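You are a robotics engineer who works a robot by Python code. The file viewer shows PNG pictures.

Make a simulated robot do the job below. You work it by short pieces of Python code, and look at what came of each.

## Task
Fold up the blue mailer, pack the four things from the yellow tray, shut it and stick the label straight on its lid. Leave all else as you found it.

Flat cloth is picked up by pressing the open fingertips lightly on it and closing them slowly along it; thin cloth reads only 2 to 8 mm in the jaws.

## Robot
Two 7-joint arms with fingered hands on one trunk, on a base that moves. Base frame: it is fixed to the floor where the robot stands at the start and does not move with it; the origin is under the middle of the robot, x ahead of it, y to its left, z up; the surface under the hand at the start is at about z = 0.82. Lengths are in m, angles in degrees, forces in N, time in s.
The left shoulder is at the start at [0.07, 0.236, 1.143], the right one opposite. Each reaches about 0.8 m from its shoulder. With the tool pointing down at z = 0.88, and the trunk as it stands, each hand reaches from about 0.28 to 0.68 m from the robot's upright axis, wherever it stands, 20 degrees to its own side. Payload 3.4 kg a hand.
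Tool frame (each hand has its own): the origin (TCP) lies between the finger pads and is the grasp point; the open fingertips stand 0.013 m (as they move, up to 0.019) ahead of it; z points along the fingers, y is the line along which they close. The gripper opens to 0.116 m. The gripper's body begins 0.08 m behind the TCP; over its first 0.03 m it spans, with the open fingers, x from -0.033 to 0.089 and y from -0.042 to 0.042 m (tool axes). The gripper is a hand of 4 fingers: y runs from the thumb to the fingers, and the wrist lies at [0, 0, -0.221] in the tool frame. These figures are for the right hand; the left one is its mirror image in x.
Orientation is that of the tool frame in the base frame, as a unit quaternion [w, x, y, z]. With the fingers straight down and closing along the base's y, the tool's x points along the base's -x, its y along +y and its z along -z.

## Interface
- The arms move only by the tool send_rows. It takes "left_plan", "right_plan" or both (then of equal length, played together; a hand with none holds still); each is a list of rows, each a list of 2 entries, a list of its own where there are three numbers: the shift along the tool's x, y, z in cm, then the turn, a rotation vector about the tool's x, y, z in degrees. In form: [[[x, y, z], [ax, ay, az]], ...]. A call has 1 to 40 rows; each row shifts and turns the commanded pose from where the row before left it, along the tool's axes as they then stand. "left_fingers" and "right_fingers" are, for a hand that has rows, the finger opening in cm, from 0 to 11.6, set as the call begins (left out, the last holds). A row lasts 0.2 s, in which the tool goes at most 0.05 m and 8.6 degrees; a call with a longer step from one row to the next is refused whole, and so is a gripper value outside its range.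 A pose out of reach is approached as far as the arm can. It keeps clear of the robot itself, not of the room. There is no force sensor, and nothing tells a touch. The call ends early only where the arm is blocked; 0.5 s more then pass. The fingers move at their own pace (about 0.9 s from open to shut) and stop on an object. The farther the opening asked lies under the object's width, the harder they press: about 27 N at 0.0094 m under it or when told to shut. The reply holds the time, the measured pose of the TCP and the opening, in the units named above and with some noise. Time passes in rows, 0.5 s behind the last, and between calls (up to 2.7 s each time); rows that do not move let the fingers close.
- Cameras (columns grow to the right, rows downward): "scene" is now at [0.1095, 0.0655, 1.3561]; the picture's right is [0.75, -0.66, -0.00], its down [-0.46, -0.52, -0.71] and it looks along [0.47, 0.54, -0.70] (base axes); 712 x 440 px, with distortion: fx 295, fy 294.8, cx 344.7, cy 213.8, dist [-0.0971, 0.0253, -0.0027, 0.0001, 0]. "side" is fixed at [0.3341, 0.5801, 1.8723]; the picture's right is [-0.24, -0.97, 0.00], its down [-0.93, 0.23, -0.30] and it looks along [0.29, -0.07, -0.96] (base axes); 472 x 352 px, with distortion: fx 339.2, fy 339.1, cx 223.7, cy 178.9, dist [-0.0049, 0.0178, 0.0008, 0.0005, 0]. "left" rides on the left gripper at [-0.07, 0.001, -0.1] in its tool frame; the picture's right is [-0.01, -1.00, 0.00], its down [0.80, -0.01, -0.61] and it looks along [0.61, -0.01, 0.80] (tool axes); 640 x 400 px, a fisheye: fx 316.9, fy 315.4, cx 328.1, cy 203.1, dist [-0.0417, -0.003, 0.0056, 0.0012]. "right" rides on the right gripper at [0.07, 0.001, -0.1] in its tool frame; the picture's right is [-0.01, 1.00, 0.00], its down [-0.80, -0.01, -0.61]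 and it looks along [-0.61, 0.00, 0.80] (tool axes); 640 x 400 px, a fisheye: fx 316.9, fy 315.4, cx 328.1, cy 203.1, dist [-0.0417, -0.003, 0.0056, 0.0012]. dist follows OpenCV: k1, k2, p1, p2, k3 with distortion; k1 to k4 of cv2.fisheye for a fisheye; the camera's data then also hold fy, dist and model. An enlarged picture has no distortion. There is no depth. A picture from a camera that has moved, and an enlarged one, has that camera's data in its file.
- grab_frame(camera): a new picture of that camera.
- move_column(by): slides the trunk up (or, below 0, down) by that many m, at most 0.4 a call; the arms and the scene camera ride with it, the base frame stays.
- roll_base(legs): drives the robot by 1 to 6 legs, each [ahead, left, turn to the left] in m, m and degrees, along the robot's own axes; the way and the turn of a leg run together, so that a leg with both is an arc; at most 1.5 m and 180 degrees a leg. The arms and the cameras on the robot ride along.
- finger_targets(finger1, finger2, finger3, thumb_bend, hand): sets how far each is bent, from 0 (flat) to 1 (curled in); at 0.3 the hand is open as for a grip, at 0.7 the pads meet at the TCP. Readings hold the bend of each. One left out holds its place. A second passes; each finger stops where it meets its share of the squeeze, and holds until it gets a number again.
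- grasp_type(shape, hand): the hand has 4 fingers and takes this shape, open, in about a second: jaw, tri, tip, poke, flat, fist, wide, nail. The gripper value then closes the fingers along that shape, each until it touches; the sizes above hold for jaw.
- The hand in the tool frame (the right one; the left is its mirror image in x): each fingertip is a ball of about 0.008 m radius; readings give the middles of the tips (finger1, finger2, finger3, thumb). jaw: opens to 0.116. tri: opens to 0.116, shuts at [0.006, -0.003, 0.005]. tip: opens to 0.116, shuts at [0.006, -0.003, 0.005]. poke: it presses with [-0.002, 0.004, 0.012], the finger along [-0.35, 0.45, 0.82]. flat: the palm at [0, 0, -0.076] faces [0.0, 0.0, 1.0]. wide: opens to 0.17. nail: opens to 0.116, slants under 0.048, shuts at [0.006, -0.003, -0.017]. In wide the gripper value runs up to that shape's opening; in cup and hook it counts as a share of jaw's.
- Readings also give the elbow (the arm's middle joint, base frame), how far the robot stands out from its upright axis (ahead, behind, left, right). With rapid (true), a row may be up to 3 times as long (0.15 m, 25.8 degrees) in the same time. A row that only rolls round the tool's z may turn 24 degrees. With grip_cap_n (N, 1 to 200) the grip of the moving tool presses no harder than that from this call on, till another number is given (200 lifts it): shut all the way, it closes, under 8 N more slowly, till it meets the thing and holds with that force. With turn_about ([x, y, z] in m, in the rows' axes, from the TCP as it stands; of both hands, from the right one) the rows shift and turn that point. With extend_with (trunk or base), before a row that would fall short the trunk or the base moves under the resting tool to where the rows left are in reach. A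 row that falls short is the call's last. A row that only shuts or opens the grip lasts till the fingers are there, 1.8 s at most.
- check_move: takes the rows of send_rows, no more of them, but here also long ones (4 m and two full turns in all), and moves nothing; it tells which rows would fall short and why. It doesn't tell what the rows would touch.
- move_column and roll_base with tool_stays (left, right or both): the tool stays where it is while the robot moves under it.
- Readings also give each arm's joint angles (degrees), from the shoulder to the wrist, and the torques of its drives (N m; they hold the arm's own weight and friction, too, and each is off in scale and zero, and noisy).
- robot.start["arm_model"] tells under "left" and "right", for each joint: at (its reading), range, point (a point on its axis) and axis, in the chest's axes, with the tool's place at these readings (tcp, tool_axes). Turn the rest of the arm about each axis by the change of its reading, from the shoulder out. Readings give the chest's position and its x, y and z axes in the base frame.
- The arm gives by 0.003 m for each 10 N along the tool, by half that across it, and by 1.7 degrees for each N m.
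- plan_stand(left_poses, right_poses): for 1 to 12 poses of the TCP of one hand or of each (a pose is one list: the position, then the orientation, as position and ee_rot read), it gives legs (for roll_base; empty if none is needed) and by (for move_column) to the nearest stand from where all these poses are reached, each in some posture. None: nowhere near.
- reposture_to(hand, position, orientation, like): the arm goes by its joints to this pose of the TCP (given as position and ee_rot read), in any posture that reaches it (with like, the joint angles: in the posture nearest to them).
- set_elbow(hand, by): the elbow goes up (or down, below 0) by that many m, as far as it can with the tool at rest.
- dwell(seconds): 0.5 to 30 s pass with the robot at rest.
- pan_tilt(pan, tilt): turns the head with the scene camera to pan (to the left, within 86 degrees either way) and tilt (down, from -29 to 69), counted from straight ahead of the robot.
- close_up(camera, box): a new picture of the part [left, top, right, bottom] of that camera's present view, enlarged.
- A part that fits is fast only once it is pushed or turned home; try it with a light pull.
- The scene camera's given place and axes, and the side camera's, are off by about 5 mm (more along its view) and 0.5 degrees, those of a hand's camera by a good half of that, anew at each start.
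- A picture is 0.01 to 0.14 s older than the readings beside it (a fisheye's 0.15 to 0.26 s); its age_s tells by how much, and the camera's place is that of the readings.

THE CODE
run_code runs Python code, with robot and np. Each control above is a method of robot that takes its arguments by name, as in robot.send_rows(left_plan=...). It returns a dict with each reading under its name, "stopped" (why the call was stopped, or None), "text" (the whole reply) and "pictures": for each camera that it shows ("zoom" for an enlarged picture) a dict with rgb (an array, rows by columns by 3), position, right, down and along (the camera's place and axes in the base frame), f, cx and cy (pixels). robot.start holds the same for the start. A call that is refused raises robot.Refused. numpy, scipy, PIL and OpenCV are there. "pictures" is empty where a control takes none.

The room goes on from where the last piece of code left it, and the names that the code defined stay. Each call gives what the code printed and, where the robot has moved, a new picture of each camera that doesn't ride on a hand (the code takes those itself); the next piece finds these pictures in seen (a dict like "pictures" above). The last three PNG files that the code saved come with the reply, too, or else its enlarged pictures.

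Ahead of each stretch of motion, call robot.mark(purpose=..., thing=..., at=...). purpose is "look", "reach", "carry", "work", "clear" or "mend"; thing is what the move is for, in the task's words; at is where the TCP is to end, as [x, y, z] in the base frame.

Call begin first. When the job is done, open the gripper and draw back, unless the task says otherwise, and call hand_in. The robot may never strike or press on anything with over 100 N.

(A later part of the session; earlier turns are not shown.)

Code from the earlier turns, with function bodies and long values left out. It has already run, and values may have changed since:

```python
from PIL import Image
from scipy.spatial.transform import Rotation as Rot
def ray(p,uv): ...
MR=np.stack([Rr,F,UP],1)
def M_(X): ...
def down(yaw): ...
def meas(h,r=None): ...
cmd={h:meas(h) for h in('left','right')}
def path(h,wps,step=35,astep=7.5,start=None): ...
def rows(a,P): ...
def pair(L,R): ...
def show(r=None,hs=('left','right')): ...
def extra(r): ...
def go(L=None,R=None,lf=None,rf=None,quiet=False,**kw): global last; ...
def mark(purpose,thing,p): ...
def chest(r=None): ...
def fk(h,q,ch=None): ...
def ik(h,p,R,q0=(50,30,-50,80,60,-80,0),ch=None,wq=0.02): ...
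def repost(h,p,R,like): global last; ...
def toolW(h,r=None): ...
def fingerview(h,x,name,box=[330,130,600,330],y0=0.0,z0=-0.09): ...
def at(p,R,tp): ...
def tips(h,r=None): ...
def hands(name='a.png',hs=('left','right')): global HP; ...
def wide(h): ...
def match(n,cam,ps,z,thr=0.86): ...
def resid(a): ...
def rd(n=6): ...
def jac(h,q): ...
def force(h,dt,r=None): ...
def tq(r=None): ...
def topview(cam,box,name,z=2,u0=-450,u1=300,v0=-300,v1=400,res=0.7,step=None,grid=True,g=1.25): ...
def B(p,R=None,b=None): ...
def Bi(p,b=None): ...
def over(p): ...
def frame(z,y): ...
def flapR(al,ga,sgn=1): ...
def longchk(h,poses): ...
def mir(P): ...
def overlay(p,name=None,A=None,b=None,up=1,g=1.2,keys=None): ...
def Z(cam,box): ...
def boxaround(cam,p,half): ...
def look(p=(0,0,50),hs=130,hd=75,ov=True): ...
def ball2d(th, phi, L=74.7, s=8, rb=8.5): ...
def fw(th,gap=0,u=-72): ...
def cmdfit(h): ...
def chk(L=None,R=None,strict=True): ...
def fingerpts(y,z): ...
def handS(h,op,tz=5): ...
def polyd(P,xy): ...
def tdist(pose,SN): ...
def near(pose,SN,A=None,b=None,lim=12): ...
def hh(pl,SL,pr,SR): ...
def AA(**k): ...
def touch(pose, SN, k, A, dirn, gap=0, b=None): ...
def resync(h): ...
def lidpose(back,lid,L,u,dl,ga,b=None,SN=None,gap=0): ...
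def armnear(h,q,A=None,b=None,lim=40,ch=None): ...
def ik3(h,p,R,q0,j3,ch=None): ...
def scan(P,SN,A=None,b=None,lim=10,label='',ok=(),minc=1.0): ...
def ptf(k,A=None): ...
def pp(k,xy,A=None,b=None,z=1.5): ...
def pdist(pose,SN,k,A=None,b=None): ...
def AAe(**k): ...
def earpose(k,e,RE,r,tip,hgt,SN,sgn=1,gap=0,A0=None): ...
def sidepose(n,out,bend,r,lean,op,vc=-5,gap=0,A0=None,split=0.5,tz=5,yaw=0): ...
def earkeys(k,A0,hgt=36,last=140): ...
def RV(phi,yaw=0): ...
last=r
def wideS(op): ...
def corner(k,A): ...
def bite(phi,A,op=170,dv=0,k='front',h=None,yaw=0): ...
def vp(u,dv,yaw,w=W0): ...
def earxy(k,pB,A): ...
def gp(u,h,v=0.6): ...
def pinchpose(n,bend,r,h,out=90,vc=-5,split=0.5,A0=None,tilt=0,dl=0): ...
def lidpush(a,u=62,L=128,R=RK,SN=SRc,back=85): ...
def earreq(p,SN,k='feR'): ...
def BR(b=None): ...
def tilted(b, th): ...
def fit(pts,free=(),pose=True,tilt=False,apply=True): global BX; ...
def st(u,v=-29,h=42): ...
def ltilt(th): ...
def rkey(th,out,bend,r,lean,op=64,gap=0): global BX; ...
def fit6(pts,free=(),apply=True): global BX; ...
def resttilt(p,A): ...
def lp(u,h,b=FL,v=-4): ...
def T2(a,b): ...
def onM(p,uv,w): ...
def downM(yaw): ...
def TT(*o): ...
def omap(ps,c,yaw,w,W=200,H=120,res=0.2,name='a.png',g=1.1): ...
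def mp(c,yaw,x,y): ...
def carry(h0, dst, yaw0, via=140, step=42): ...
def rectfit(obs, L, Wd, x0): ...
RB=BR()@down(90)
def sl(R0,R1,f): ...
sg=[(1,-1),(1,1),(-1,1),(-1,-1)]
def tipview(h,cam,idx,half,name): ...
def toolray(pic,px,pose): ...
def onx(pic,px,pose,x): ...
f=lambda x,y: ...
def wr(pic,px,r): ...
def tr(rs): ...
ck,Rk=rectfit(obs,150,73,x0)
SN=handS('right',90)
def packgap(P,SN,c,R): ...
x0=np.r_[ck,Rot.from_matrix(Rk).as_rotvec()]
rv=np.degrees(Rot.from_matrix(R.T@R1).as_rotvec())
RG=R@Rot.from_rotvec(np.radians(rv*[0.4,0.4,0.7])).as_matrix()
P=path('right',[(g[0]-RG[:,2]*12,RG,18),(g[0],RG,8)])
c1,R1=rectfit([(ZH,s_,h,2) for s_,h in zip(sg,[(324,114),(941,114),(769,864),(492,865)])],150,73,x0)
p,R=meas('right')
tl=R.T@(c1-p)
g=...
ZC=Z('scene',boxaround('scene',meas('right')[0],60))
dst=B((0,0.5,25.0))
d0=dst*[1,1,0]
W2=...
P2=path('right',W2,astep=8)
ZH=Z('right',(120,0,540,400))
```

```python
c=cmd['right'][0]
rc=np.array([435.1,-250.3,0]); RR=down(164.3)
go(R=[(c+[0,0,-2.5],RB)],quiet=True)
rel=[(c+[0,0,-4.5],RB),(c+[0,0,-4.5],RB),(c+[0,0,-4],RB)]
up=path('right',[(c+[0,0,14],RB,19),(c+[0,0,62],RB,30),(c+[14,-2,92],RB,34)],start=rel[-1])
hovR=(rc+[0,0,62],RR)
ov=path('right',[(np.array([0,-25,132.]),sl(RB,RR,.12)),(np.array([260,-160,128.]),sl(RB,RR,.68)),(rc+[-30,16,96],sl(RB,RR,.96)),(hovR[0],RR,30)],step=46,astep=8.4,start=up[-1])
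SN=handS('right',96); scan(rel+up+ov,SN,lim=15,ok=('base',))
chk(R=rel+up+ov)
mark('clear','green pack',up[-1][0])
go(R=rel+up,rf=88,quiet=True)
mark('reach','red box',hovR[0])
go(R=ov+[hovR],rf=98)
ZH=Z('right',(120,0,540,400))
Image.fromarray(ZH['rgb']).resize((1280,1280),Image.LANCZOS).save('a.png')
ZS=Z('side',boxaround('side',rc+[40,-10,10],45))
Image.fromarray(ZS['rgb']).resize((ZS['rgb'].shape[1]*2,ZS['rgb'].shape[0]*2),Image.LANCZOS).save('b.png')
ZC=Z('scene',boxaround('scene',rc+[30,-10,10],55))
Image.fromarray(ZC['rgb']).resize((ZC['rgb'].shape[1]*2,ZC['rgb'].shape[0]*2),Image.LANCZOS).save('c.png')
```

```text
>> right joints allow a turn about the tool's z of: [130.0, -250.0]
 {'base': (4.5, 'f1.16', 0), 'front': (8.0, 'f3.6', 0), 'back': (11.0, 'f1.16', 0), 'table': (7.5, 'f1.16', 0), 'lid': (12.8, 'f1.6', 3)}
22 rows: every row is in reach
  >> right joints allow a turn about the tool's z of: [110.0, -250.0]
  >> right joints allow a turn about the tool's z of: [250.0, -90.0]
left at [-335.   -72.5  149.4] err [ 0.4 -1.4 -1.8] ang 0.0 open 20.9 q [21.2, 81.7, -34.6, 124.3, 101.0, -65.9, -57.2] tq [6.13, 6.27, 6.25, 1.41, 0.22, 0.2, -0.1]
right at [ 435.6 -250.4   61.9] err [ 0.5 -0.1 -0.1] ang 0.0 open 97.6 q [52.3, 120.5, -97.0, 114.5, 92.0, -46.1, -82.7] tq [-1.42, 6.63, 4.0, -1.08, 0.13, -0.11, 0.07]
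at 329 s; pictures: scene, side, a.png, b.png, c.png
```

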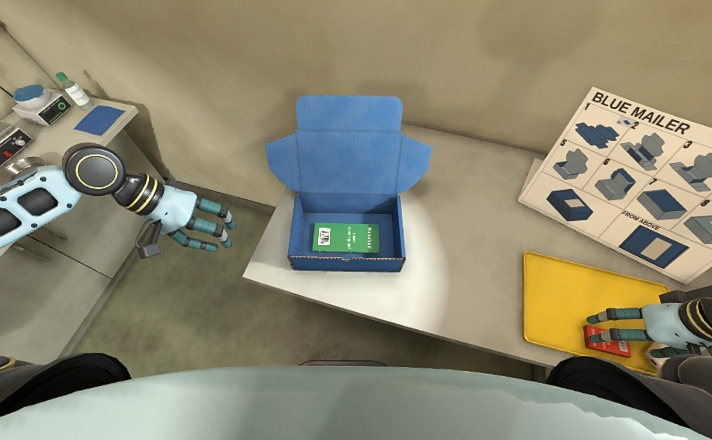

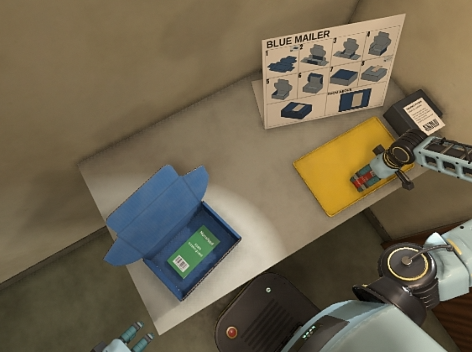

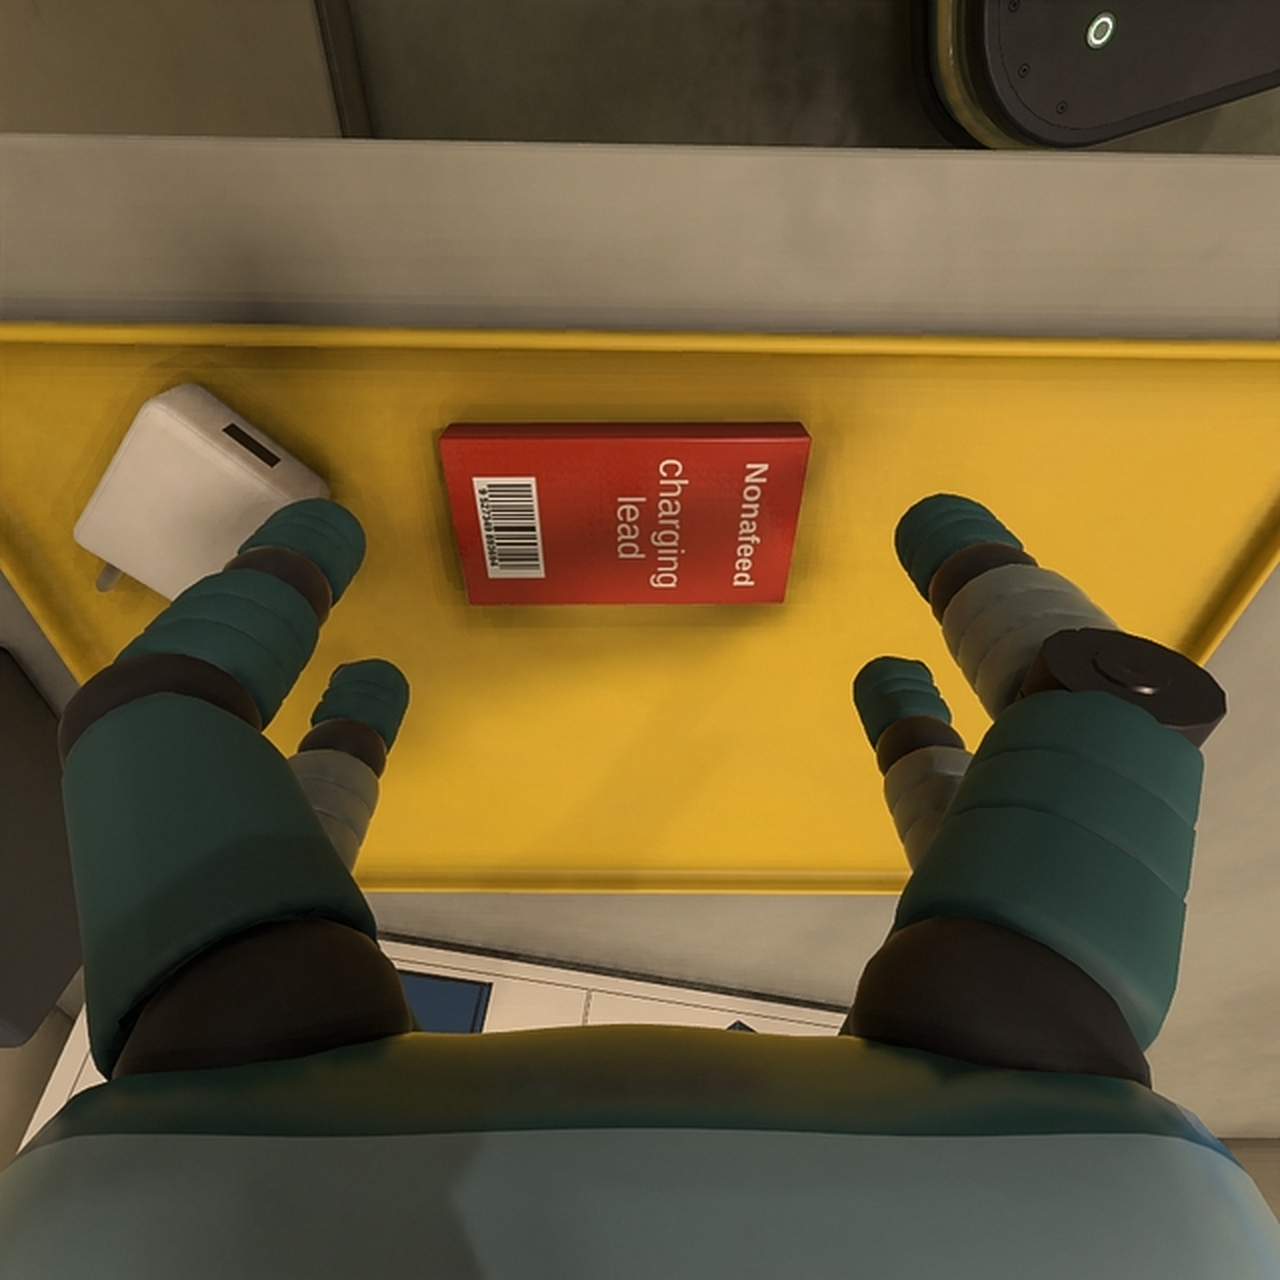

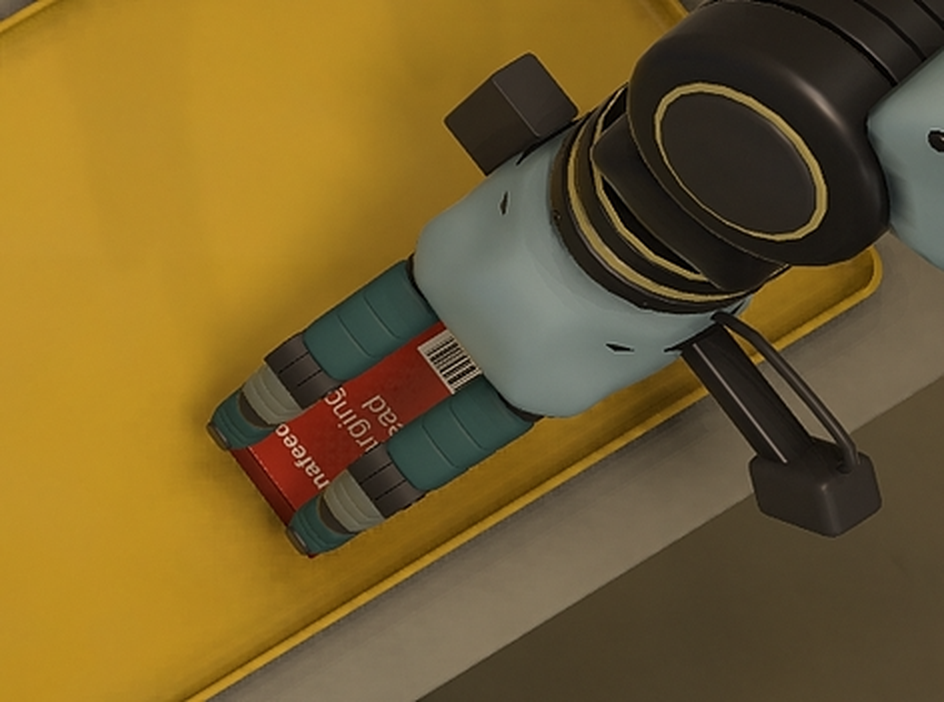

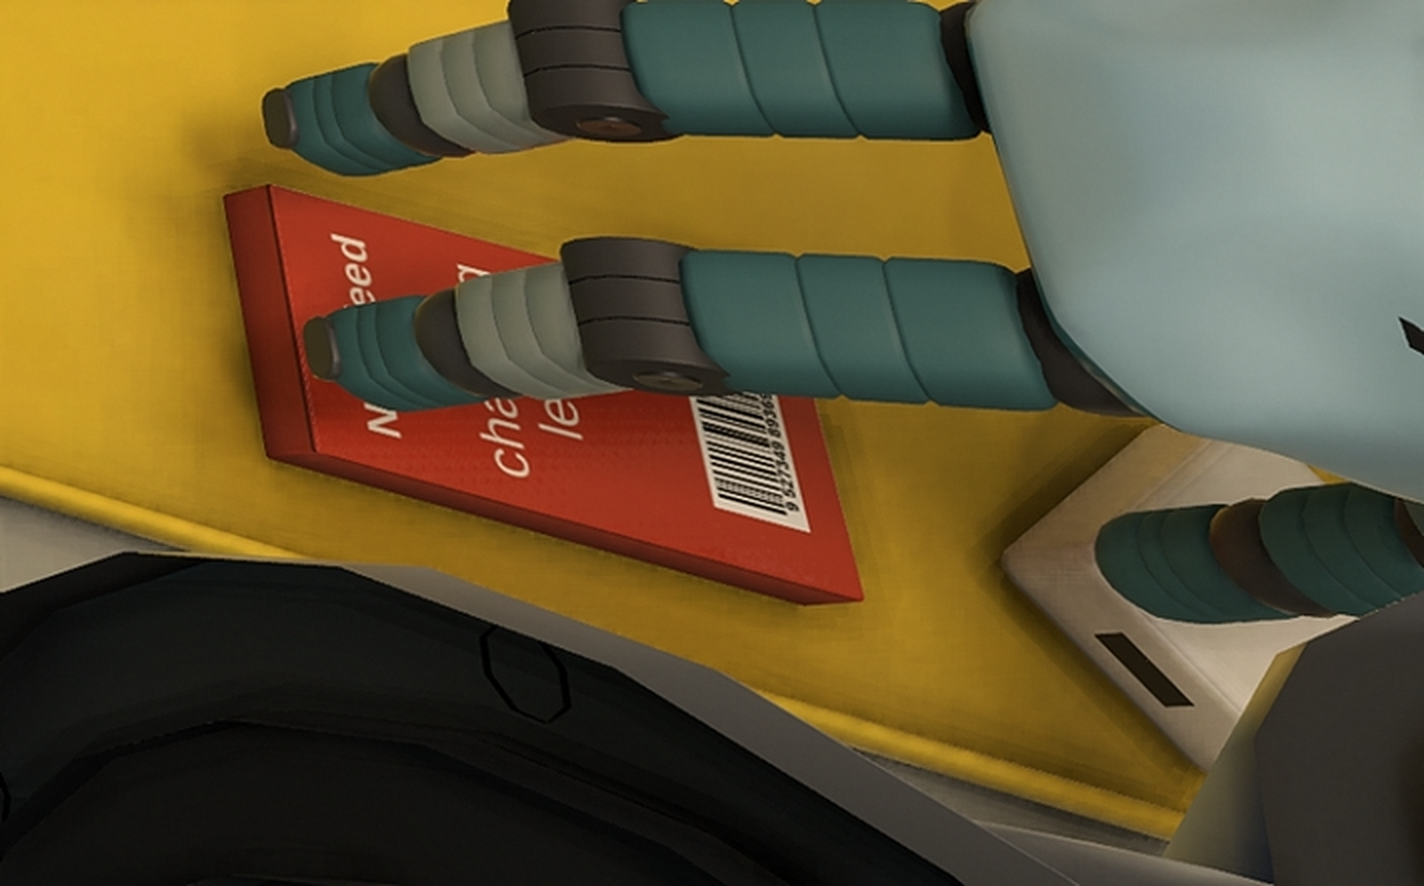

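```python
pose=meas('right')
for h,c in(((812,437),(315,451)),((784,602),(270,185)),((440,437),(863,600)),((801,422),(268,457)),((450,423),(805,604))):
    X,e=TT((ZH,h,2),(ZC,c,2)); print(X,e,(pose[1].T@(X-pose[0])).round(1))
for z in(42,45):
    q=[]
    for px in((440,437),(812,437),(784,602),(470,604)):
        o,d=toolray(ZH,np.array(px)/2,pose); q.append((o+d*(z-o[2])/d[2]).round(1))
    q=np.array(q); print(q.tolist(),q.mean(0))
o,d=toolray(ZH,np.array((328,490))/2,pose); print('charger corner',(o+d*(50-o[2])/d[2]).round(1))
ZCH=Z('right',(110,110,240,210)); Image.fromarray(np.clip(ZCH['rgb']*1.3,0,255).astype(np.uint8)).resize((960,960),Image.LANCZOS).save('a.png')
```

```text
[ 389.1 -260.1   16.2] [0.3 0.3] [21.9 42.1 45.7]
[ 401.2 -217.3   16.9] [0.5 0.5] [-22.6  42.1  45. ]
[ 472.8 -283.    13.5] [0.1 0.1] [ 21.3 -44.7  48.4]
[ 389.2 -260.1    5.2] [0.2 0.2] [21.9 42.  56.7]
[ 473.1 -282.9    2.3] [0.2 0.2] [ 21.1 -44.9  59.6]
[[23.1, -42.7, 42.0], [22.7, 41.2, 42.0], [-21.4, 41.3, 42.0], [-21.6, -43.1, 42.0]] [ 0.7   -0.825 42.   ]
[[22.1, -43.6, 45.0], [21.7, 42.1, 45.0], [-23.4, 42.2, 45.0], [-23.5, -44.0, 45.0]] [-0.775 -0.825 45.   ]
charger corner [  7.4 -75.7  50. ]
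at 329 s; pictures: a.png
```

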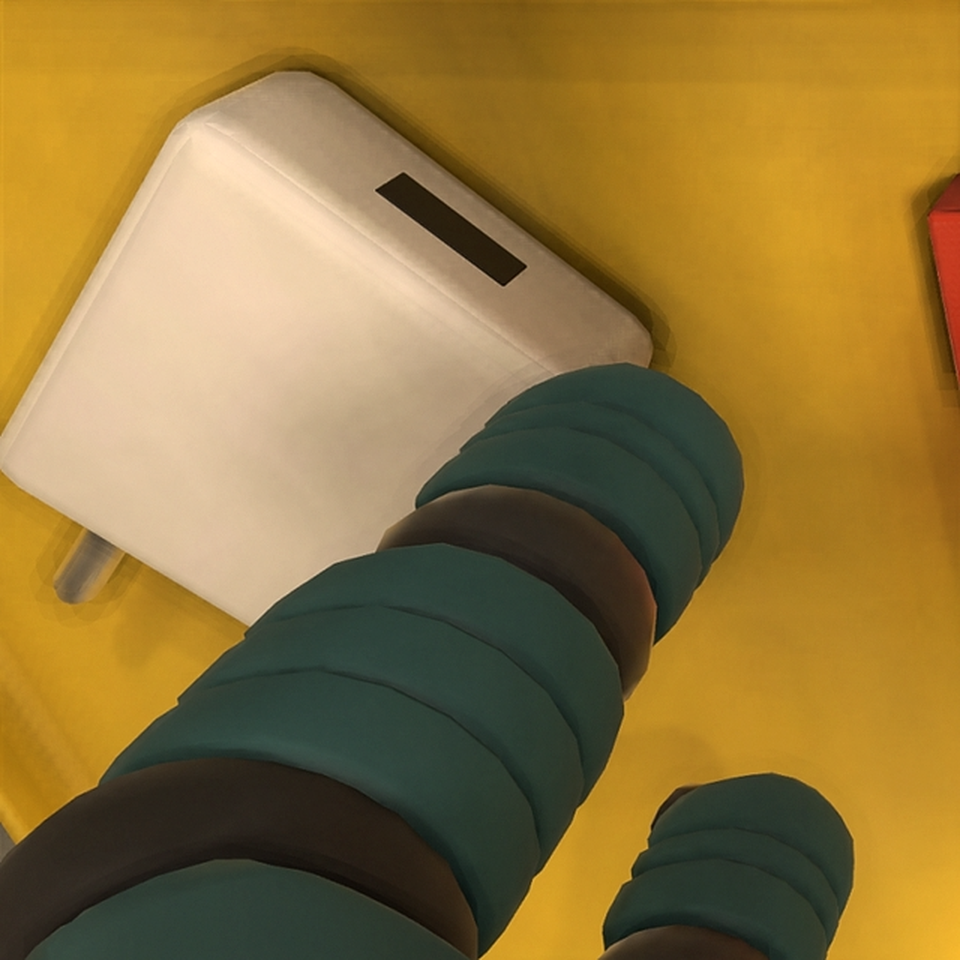

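```python
p,R=pose; gr=cmd['right'][0]*[1,1,0]+R[:,0]*0.7-R[:,1]*0.8
t0=tq()
mark('reach','red box',gr+[0,0,18])
go(R=[(gr+[0,0,44],RR),(gr+[0,0,28],RR),(gr+[0,0,19.5],RR),(gr+[0,0,15],RR)],rf=95)
print(force('right',tq()['right']-t0['right']))
go(R=[cmd['right']]*2,rf=0,grip_cap_n=10)
print(np.round(np.array(last['right_fingertips'])*1000,1))
Z0=Z('right',(190,60,470,340))
Image.fromarray(np.clip(Z0['rgb']*1.3,0,255).astype(np.uint8)).resize((960,960),Image.LANCZOS).save('a.png')
if last['right_opening']>0.076:
    mark('carry','red box',B((-36,0,32)))
    go(R=[(gr+[0,0,21],RR),(gr+[0,0,29],RR),(gr+[0,0,40],RR)])
    print(np.round(np.array(last['right_fingertips'])*1000,1))
    ZH=Z('right',(190,60,470,340))
    Image.fromarray(np.clip(ZH['rgb']*1.3,0,255).astype(np.uint8)).resize((960,960),Image.LANCZOS).save('b.png')
    ZC=Z('scene',boxaround('scene',gr+[0,0,30],45))
    Image.fromarray(np.clip(ZC['rgb']*1.3,0,255).astype(np.uint8)).resize((1424,886),Image.LANCZOS).save('c.png')
```

```text
>> right joints allow a turn about the tool's z of: [250.0, -90.0]
left at [-337.2  -72.   147.9] err [-1.8 -1.  -3.3] ang 0.1 open 20.9 q [21.1, 81.6, -34.7, 124.2, 100.8, -65.8, -57.3] tq [5.64, 5.56, 6.06, 1.41, 0.18, 0.28, -0.14]
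right at [ 436.3 -251.9   19. ] err [ 0.6 -0.7  4. ] ang 0.1 open 94.3 q [53.3, 113.5, -104.1, 109.0, 88.9, -39.9, -80.6] tq [-1.79, 3.78, 0.49, -1.08, 0.37, -0.12, 0.03]
[ 0.7 -0.1 14.7]
  >> right joints allow a turn about the tool's z of: [250.0, -90.0]
left at [-337.1  -72.1  148. ] err [-1.7 -1.  -3.2] ang 0.1 open 20.9 q [21.1, 81.6, -34.7, 124.3, 100.9, -65.8, -57.3] tq [6.09, 5.95, 6.21, 1.42, 0.2, 0.26, -0.12]
right at [ 436.4 -252.3   19.1] err [ 0.7 -1.1  4.1] ang 0.3 open 80.0 q [53.2, 113.5, -104.0, 109.1, 88.7, -40.1, -80.4] tq [-2.02, 4.5, 1.14, -0.82, 0.17, -0.09, 0.03]
[[ 18.7  50.    3.9]
 [-19.1  50.1   5.1]
 [-19.6 -50.2   3.4]
 [ 17.9 -47.9   4. ]]
  >> right joints allow a turn about the tool's z of: [250.0, -90.0]
left at [-336.2  -71.9  151. ] err [-0.7 -0.8 -0.2] ang 0.0 open 20.9 q [21.2, 81.6, -34.7, 124.3, 100.9, -65.8, -57.2] tq [5.78, 6.29, 6.23, 1.48, 0.21, 0.33, -0.09]
right at [ 435.7 -251.1   38.9] err [ 0.   0.1 -1.1] ang 0.2 open 79.2 q [53.2, 117.1, -101.0, 111.9, 89.9, -43.2, -81.5] tq [-0.37, 6.59, 4.08, -1.05, 0.24, -0.06, -0.03]
[[ 18.2  48.9   5.3]
 [-18.9  47.7   4.9]
 [-18.8 -47.2   4.8]
 [ 18.7 -46.7   5.2]]
at 332 s; pictures: scene, side, a.png, b.png, c.png
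```

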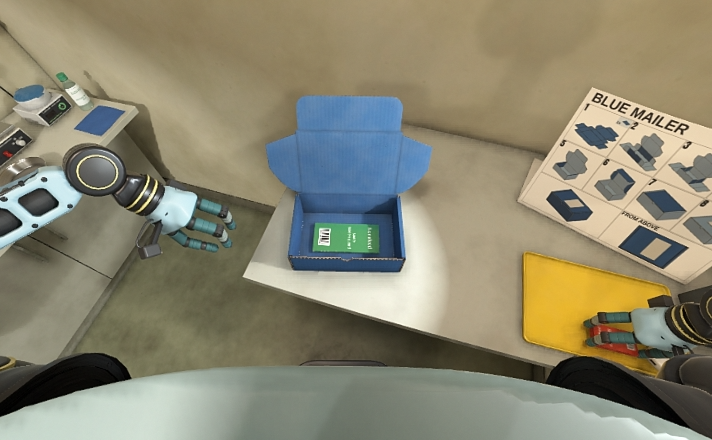

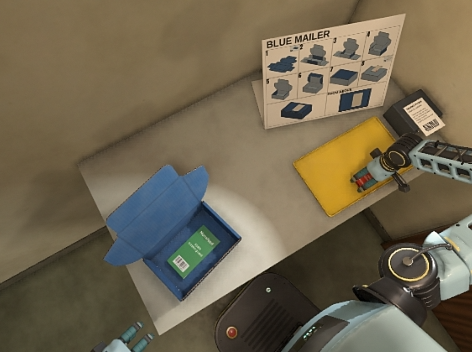

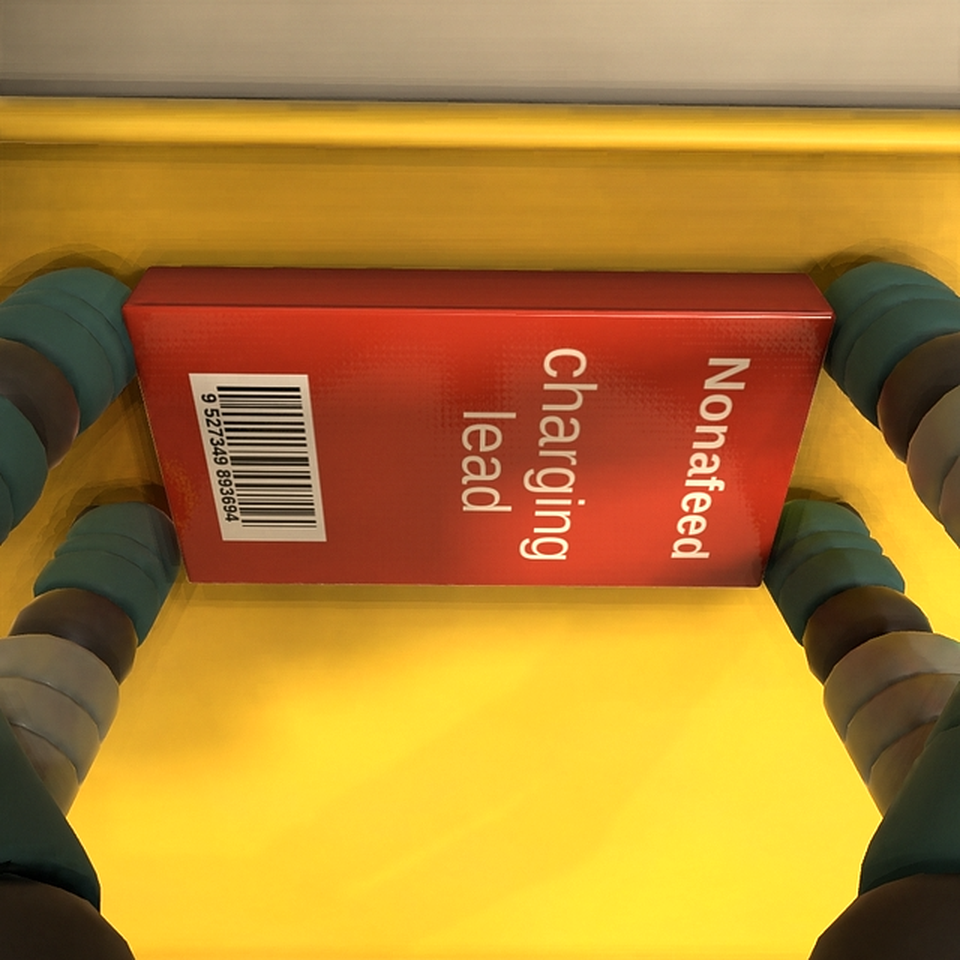

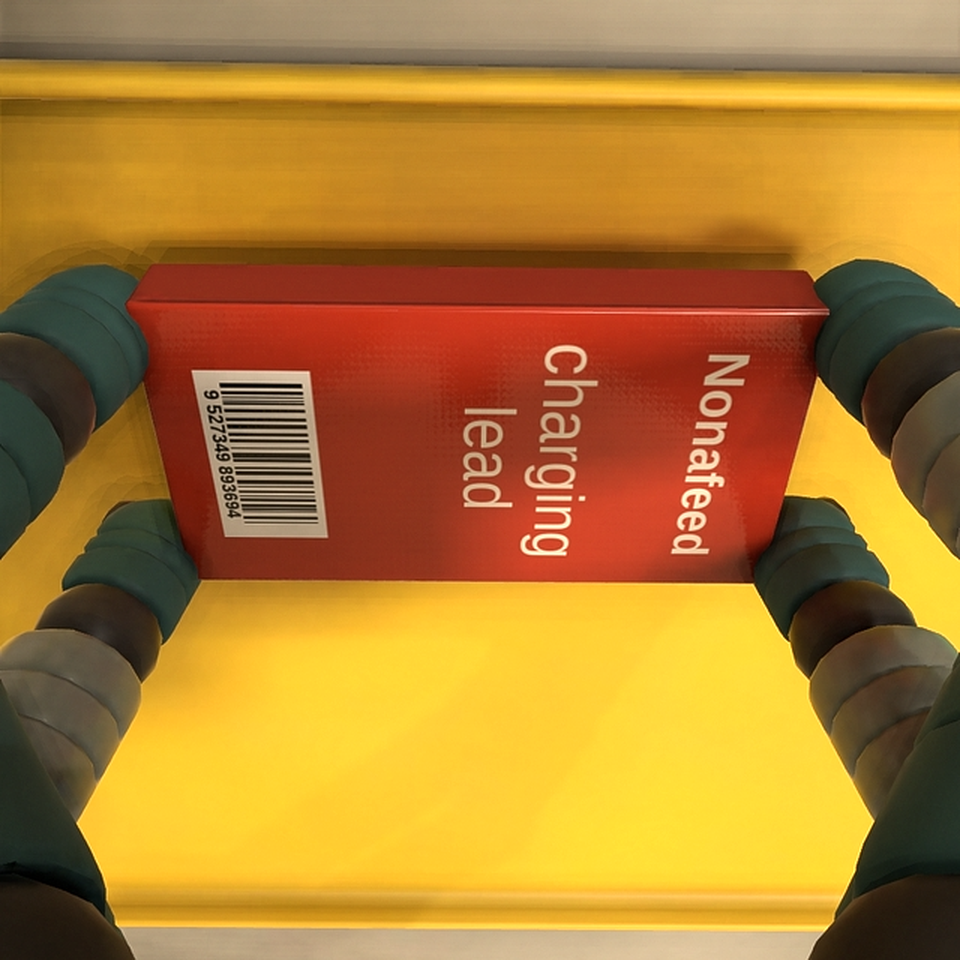

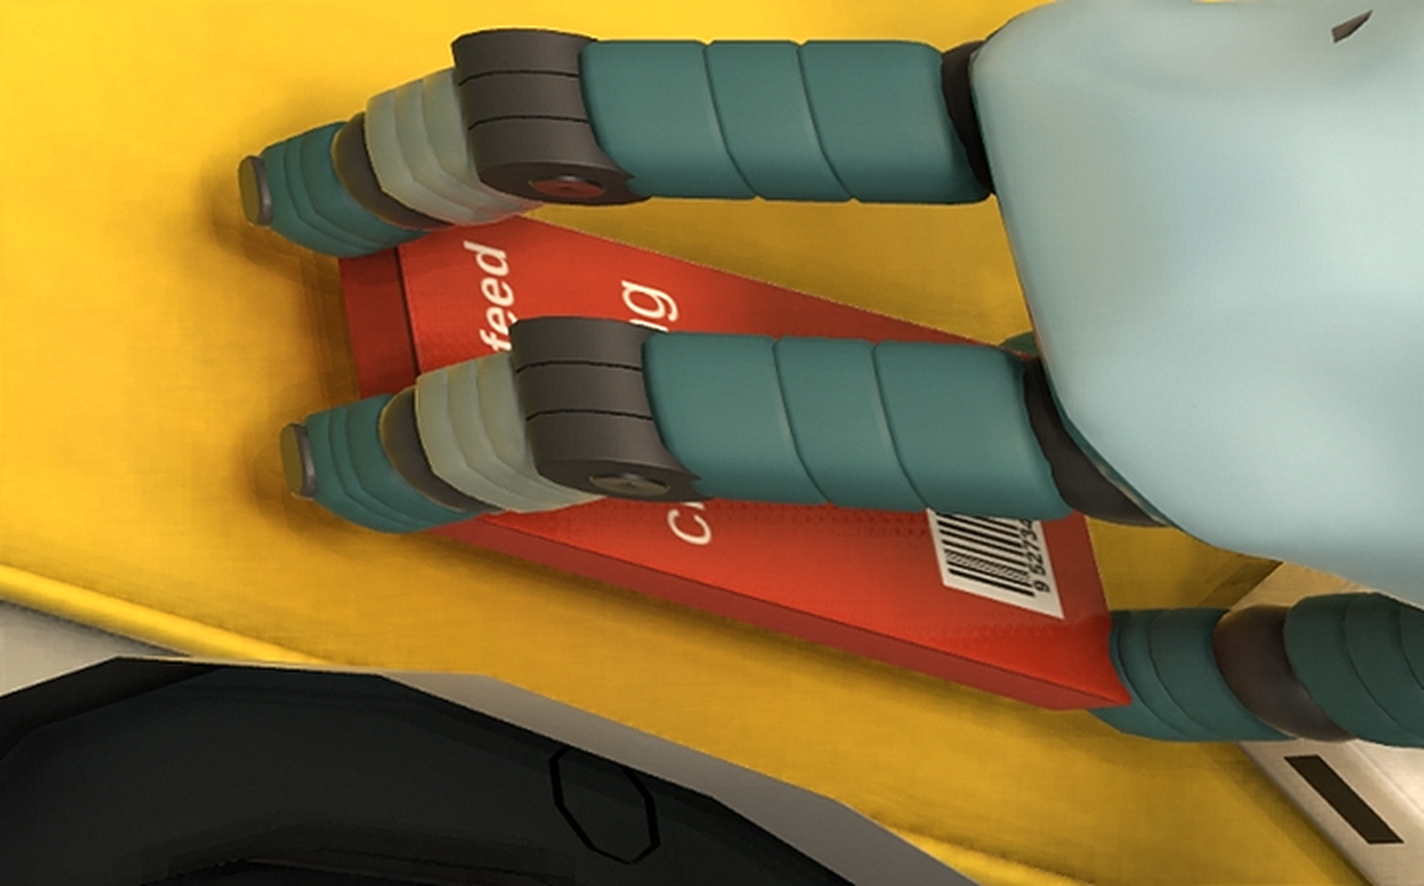

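```python
import cv2
def feat(a,b,box):
    A=cv2.cvtColor(a['rgb'],cv2.COLOR_RGB2GRAY).astype(np.float32); Bm=cv2.cvtColor(b['rgb'],cv2.COLOR_RGB2GRAY).astype(np.float32)
    x0_,y0_,x1_,y1_=box; m=25
    r=cv2.matchTemplate(Bm[y0_-m:y1_+m,x0_-m:x1_+m],A[y0_:y1_,x0_:x1_],cv2.TM_CCOEFF_NORMED); j,i=np.unravel_index(r.argmax(),r.shape)
    return int(i-m),int(j-m),round(float(r.max()),2)
dst=B((-36,0,30.8)); d0=dst*[1,1,0]; c=cmd['right'][0]
Wa=[(c+[-10,7,14],sl(RR,RB,.03),20),(np.array([330,-175,72.]),sl(RR,RB,.3),36),(np.array([170,-75,92.]),sl(RR,RB,.68),40)]
Wb=[(np.array([70,-30,112.]),sl(RR,RB,.92),38),(np.array([-20,-12,114.]),RB,38),(d0+[26,0,110],RB,36),(d0+[4,0,96],RB,28),(d0+[0,0,72],RB,26),(d0+[0,0,42],RB,18),(dst,RB,7)]
Pa=path('right',Wa,astep=8); Pb=path('right',Wb,start=Pa[-1],astep=8)
scan(Pa+Pb,handS('right',84),lim=18); chk(R=Pa+Pb)
Z1=ZH
go(R=Pa,grip_cap_n=8)
ZH=Z('right',(190,60,470,340))
print(feat(Z1,ZH,(125,245,220,360)),feat(Z1,ZH,(445,230,485,375)),np.round(np.array(last['right_fingertips'])*1000,1))
Image.fromarray(np.clip(ZH['rgb']*1.1,0,255).astype(np.uint8)).resize((960,960),Image.LANCZOS).save('b.png')
```

```text
{'front': (8.2, 'f3.6', 24), 'back': (13.1, 'f1.6', 24), 'lid': (13.6, 'f1.6', 23), 'base': (14.8, 'f1.16', 24), 'table': (17.8, 'f1.16', 24)}
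25 rows: every row is in reach
  >> right joints allow a turn about the tool's z of: [140.0, -200.0]
left at [-336.2  -72.2  150.9] err [-0.8 -1.1 -0.3] ang 0.2 open 20.9 q [21.1, 82.0, -34.6, 124.6, 101.1, -65.6, -57.2] tq [6.59, 5.57, 6.08, 1.1, 0.18, 0.17, -0.1]
right at [168.4 -75.6  93.2] err [-1.6 -0.6  1.2] ang 0.6 open 79.2 q [60.9, 75.2, -81.3, 125.9, 72.1, -78.5, 28.4] tq [5.96, 2.84, 4.75, 0.25, 0.27, 0.12, 0.01]
(0, 0, 0.91) (0, 0, 0.86) [[ 18.2  48.9   5.3]
 [-19.1  48.7   4.4]
 [-18.8 -47.2   4.8]
 [ 18.7 -46.7   5.2]]
at 335 s; pictures: scene, side, b.png
```

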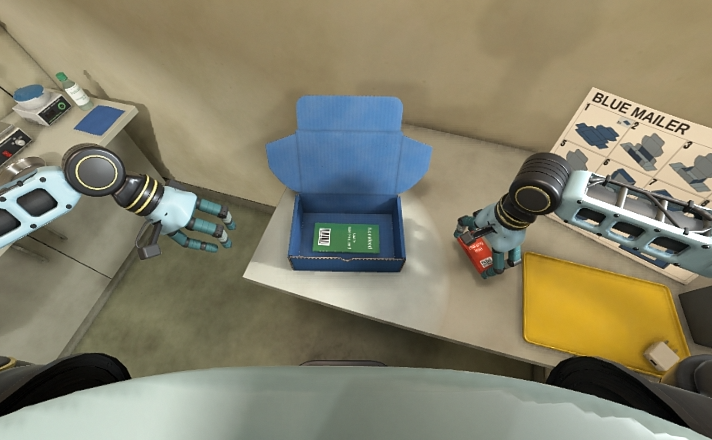

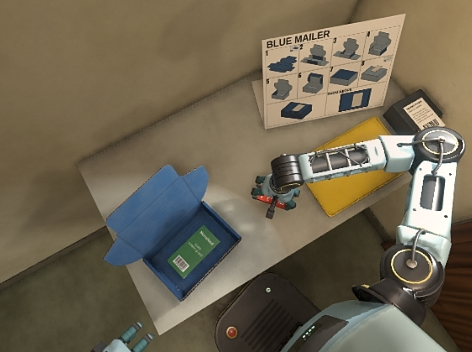

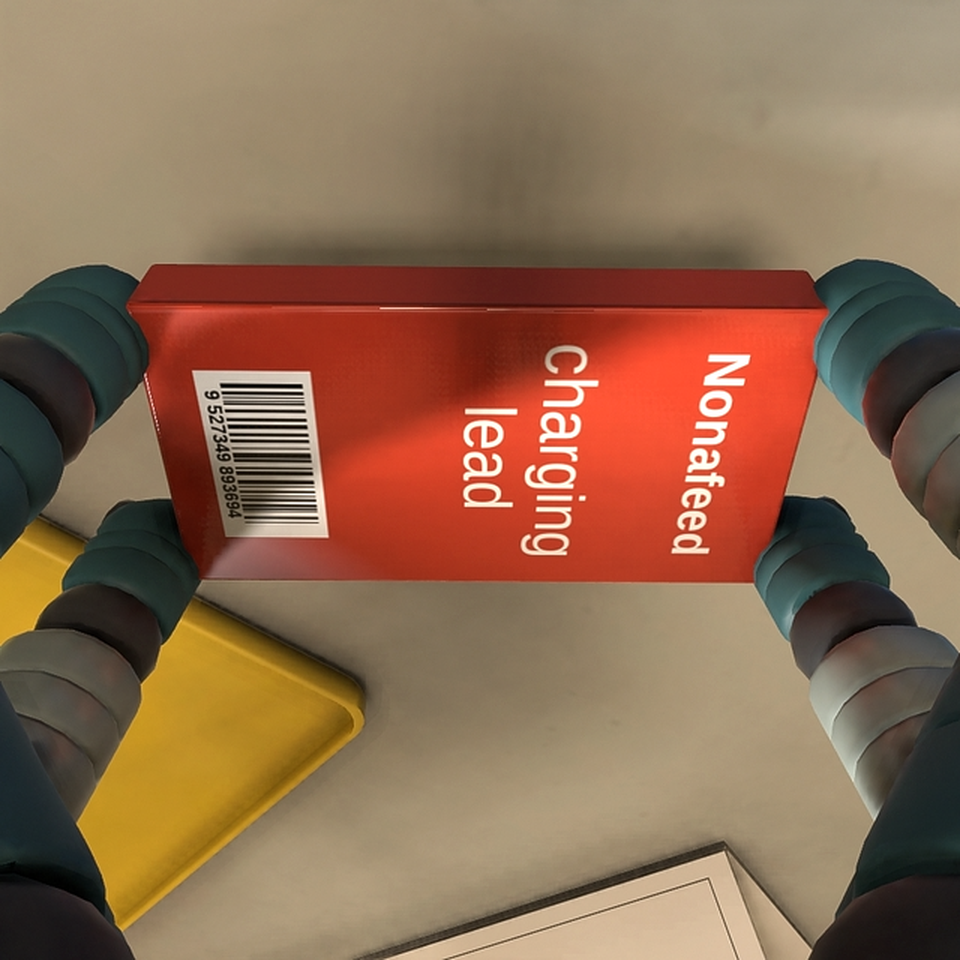

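```python
dst=B((-36,2,31.0)); d0=dst*[1,1,0]
Wb=[(np.array([70,-30,112.]),sl(RR,RB,.92),38),(np.array([-20,-10,114.]),RB,38),(d0+[26,0,110],RB,36),(d0+[4,0,96],RB,28),(d0+[0,0,72],RB,26),(d0+[0,0,42],RB,18),(dst,RB,7)]
Pb=path('right',Wb,astep=8); scan(Pb,handS('right',84),lim=15); chk(R=Pb)
go(R=Pb)
ZH=Z('right',(120,0,540,400))
Image.fromarray(ZH['rgb']).resize((960,960),Image.LANCZOS).save('c.png')
look((0,0,40),120,60,ov=False)
ZS=Z('side',boxaround('side',np.array([535,-278,15.]),16)); Image.fromarray(np.clip(ZS['rgb']*1.3,0,255).astype(np.uint8)).resize((944,702),Image.LANCZOS).save('b.png')
```

```text
{'front': (10.2, 'f3.6', 14), 'back': (11.1, 'f1.6', 14), 'lid': (11.6, 'f1.6', 13), 'base': (15.0, 'f1.16', 14)}
15 rows: every row is in reach
  >> right joints allow a turn about the tool's z of: [120.0, -250.0]
left at [-336.7  -71.1  149.6] err [-1.3  0.  -1.6] ang 0.0 open 20.9 q [21.1, 82.0, -34.6, 124.7, 101.0, -65.6, -57.1] tq [6.35, 6.09, 6.27, 1.42, 0.21, 0.26, -0.07]
right at [-136.5   -4.9   30.8] err [-2.3 -1.5 -0.2] ang 0.4 open 79.1 q [62.3, 9.3, -87.4, 80.7, 62.9, -83.6, 72.8] tq [11.49, -2.45, 5.25, 1.65, 0.2, 0.03, -0.01]
at 339 s; pictures: scene, side, c.png, a.png, b.png
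```

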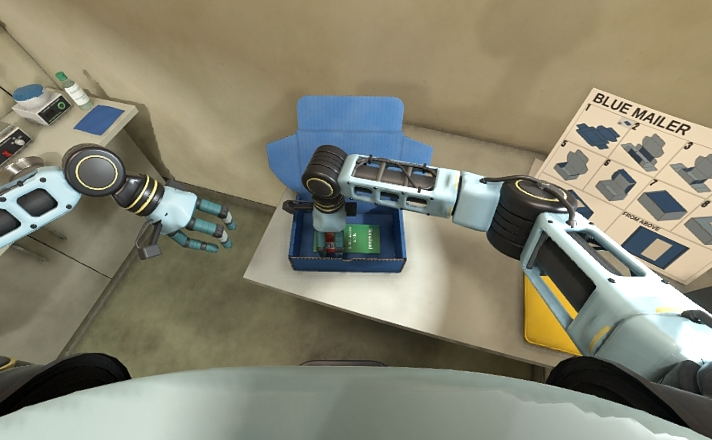

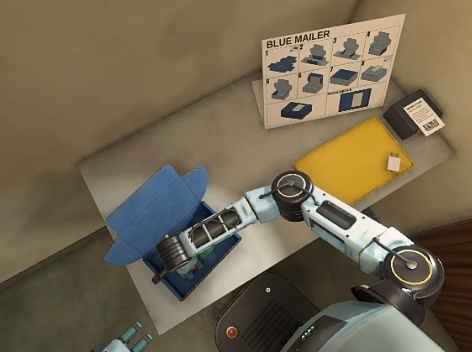

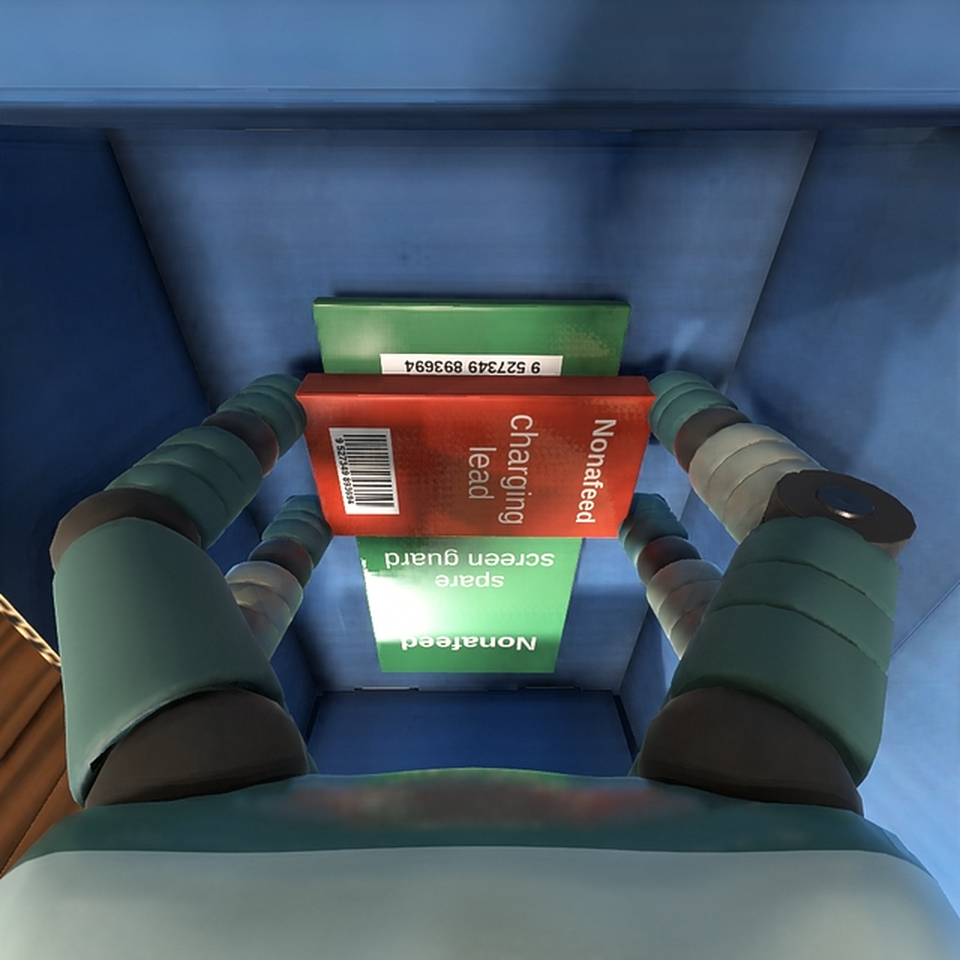

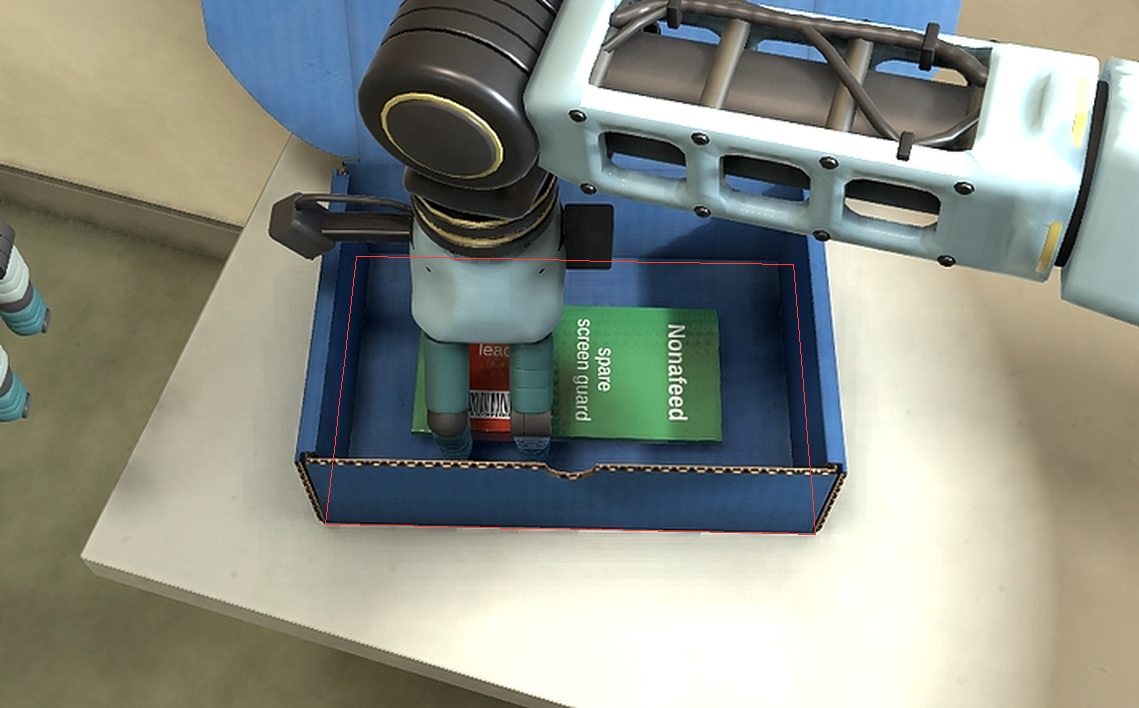

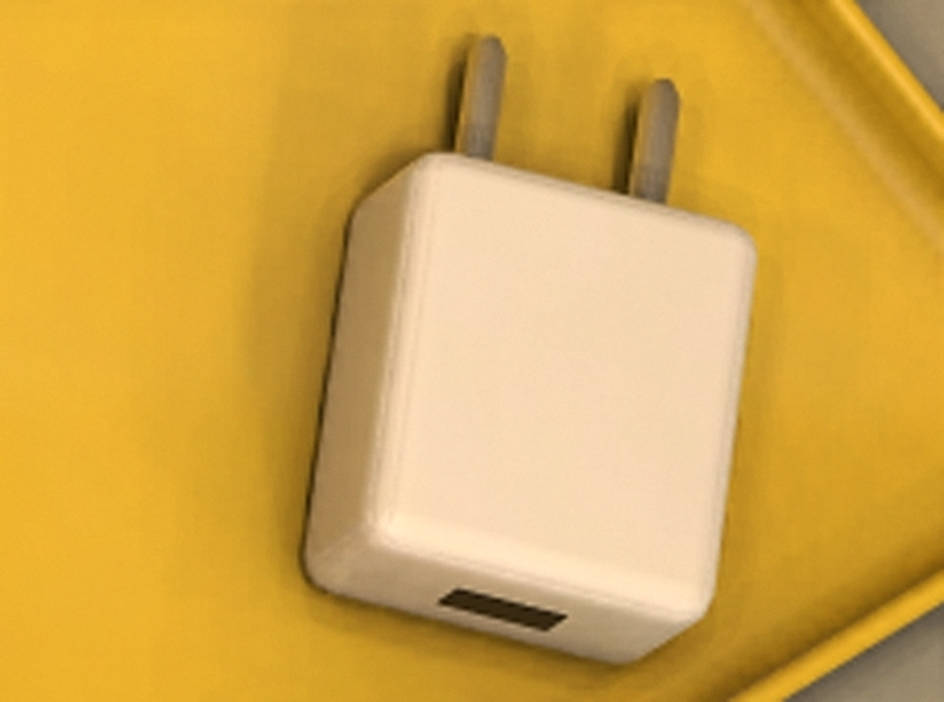

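```python
print(TT((ZS,(708,622),2),(ZCH,(180,128),1.5)),TT((ZS,(760,235),2),(ZCH,(-8,465),1.5)),TT((ZS,(630,670),2),(ZCH,(290,62),1.5)),TT((ZS,(660,85),2),(ZCH,(70,595),1.5)))
def onw(pic,px,up,w):
    o,d=ray(pic,(np.array(px,float)+.5)/up-.5); o=M_(o); d=MR.T@d; return o+d*(w-o[2])/d[2]
for w in(25,28):
    Q=np.array([onw(ZS,px,2,w) for px in((418,148),(760,235),(708,622),(367,532))]); print(Q.round(1).tolist(),Q.mean(0).round(1))
wv=(Q[0]-Q[1]+Q[3]-Q[2])/2; lv=(Q[0]+Q[1]-Q[2]-Q[3])/2
print(np.degrees(np.arctan2(wv[1],wv[0])),np.degrees(np.arctan2(lv[1],lv[0]))+90,np.linalg.norm(wv),np.linalg.norm(lv))
print('rim',[onw(ZS,px,2,12).round(1) for px in((728,700),(943,568))])
```

```text
(array([ 513.7, -309. ,   37.9]), array([1.2, 1.2])) (array([ 558. , -288.9,   30.5]), array([0.5, 0.5])) (array([ 516.9, -309.5,   16.8]), array([1.6, 1.6])) (array([ 571.7, -272.6,   21.2]), array([0.8, 0.8]))
[[544.3, -256.4, 25.0], [561.2, -289.4, 25.0], [520.4, -310.5, 25.0], [503.9, -277.8, 25.0]] [ 532.5 -283.5   25. ]
[[542.4, -256.1, 28.0], [559.2, -289.0, 28.0], [518.5, -310.0, 28.0], [502.1, -277.4, 28.0]] [ 530.6 -283.1   28. ]
116.91625472833267 117.58674677760898 36.70510106623427 45.66938634260971
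rim [array([ 522.4, -319.4,   12. ]), array([ 550.9, -327.9,   12. ])]
at 339 s; pictures: none, as the robot has not moved
```

```python
c=cmd['right'][0]
cc=np.array([532.3,-283.5,0]); RC=down(117.3)
rel=[(c,RB),(c+[0,0,1],RB)]
up=path('right',[(c+[0,0,14],RB,19),(c+[0,0,56],RB,30),(c+[16,-2,86],RB,34)],start=rel[-1])
hovC=(cc+[0,0,64],RC)
ov=path('right',[(np.array([-20,-28,132.]),sl(RB,RC,.12)),(np.array([300,-170,132.]),sl(RB,RC,.68)),(cc+[-36,16,100],sl(RB,RC,.96)),(hovC[0],RC,30)],step=47,astep=8.4,start=up[-1])
SN=handS('right',98); scan(rel+up+ov,SN,lim=15,ok=('base',))
chk(R=rel+up+ov)
mark('clear','red box',up[-1][0])
go(R=rel+up,rf=97,quiet=True)
mark('reach','charger',hovC[0])
go(R=ov+[hovC],rf=48)
ZH=Z('right',(190,60,470,340))
Image.fromarray(np.clip(ZH['rgb']*1.3,0,255).astype(np.uint8)).resize((1280,1280),Image.LANCZOS).save('a.png')
ZS2=Z('side',boxaround('side',cc+[0,0,20],25))
Image.fromarray(np.clip(ZS2['rgb']*1.3,0,255).astype(np.uint8)).resize((944,702),Image.LANCZOS).save('b.png')
ZC=Z('scene',boxaround('scene',B((0,0,30)),80))
Image.fromarray(ZC['rgb']).resize((1424,886),Image.LANCZOS).save('c.png')
```

```text
{'base': (15.0, 'f1.16', 0), 'front': (9.6, 'f3.6', 0), 'back': (9.4, 'f1.16', 0), 'lid': (11.2, 'f1.6', 1)}
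25 rows: every row is in reach
  >> right joints allow a turn about the tool's z of: [100.0, -250.0]
  >> right joints allow a turn about the tool's z of: [240.0, -110.0]
left at [-334.4  -70.2  151. ] err [ 1.1  0.9 -0.2] ang 0.0 open 20.9 q [21.3, 81.7, -34.5, 124.4, 101.1, -66.0, -57.2] tq [6.12, 6.09, 6.33, 1.33, 0.26, 0.26, -0.1]
right at [ 532.  -282.6   64.7] err [-0.3  0.9  0.7] ang 0.4 open 47.6 q [64.3, 119.4, -105.3, 93.1, 103.3, -52.0, -60.7] tq [-1.54, 4.56, 4.03, -2.55, 0.17, 0.06, 0.0]
at 347 s; pictures: scene, side, a.png, b.png, c.png
```

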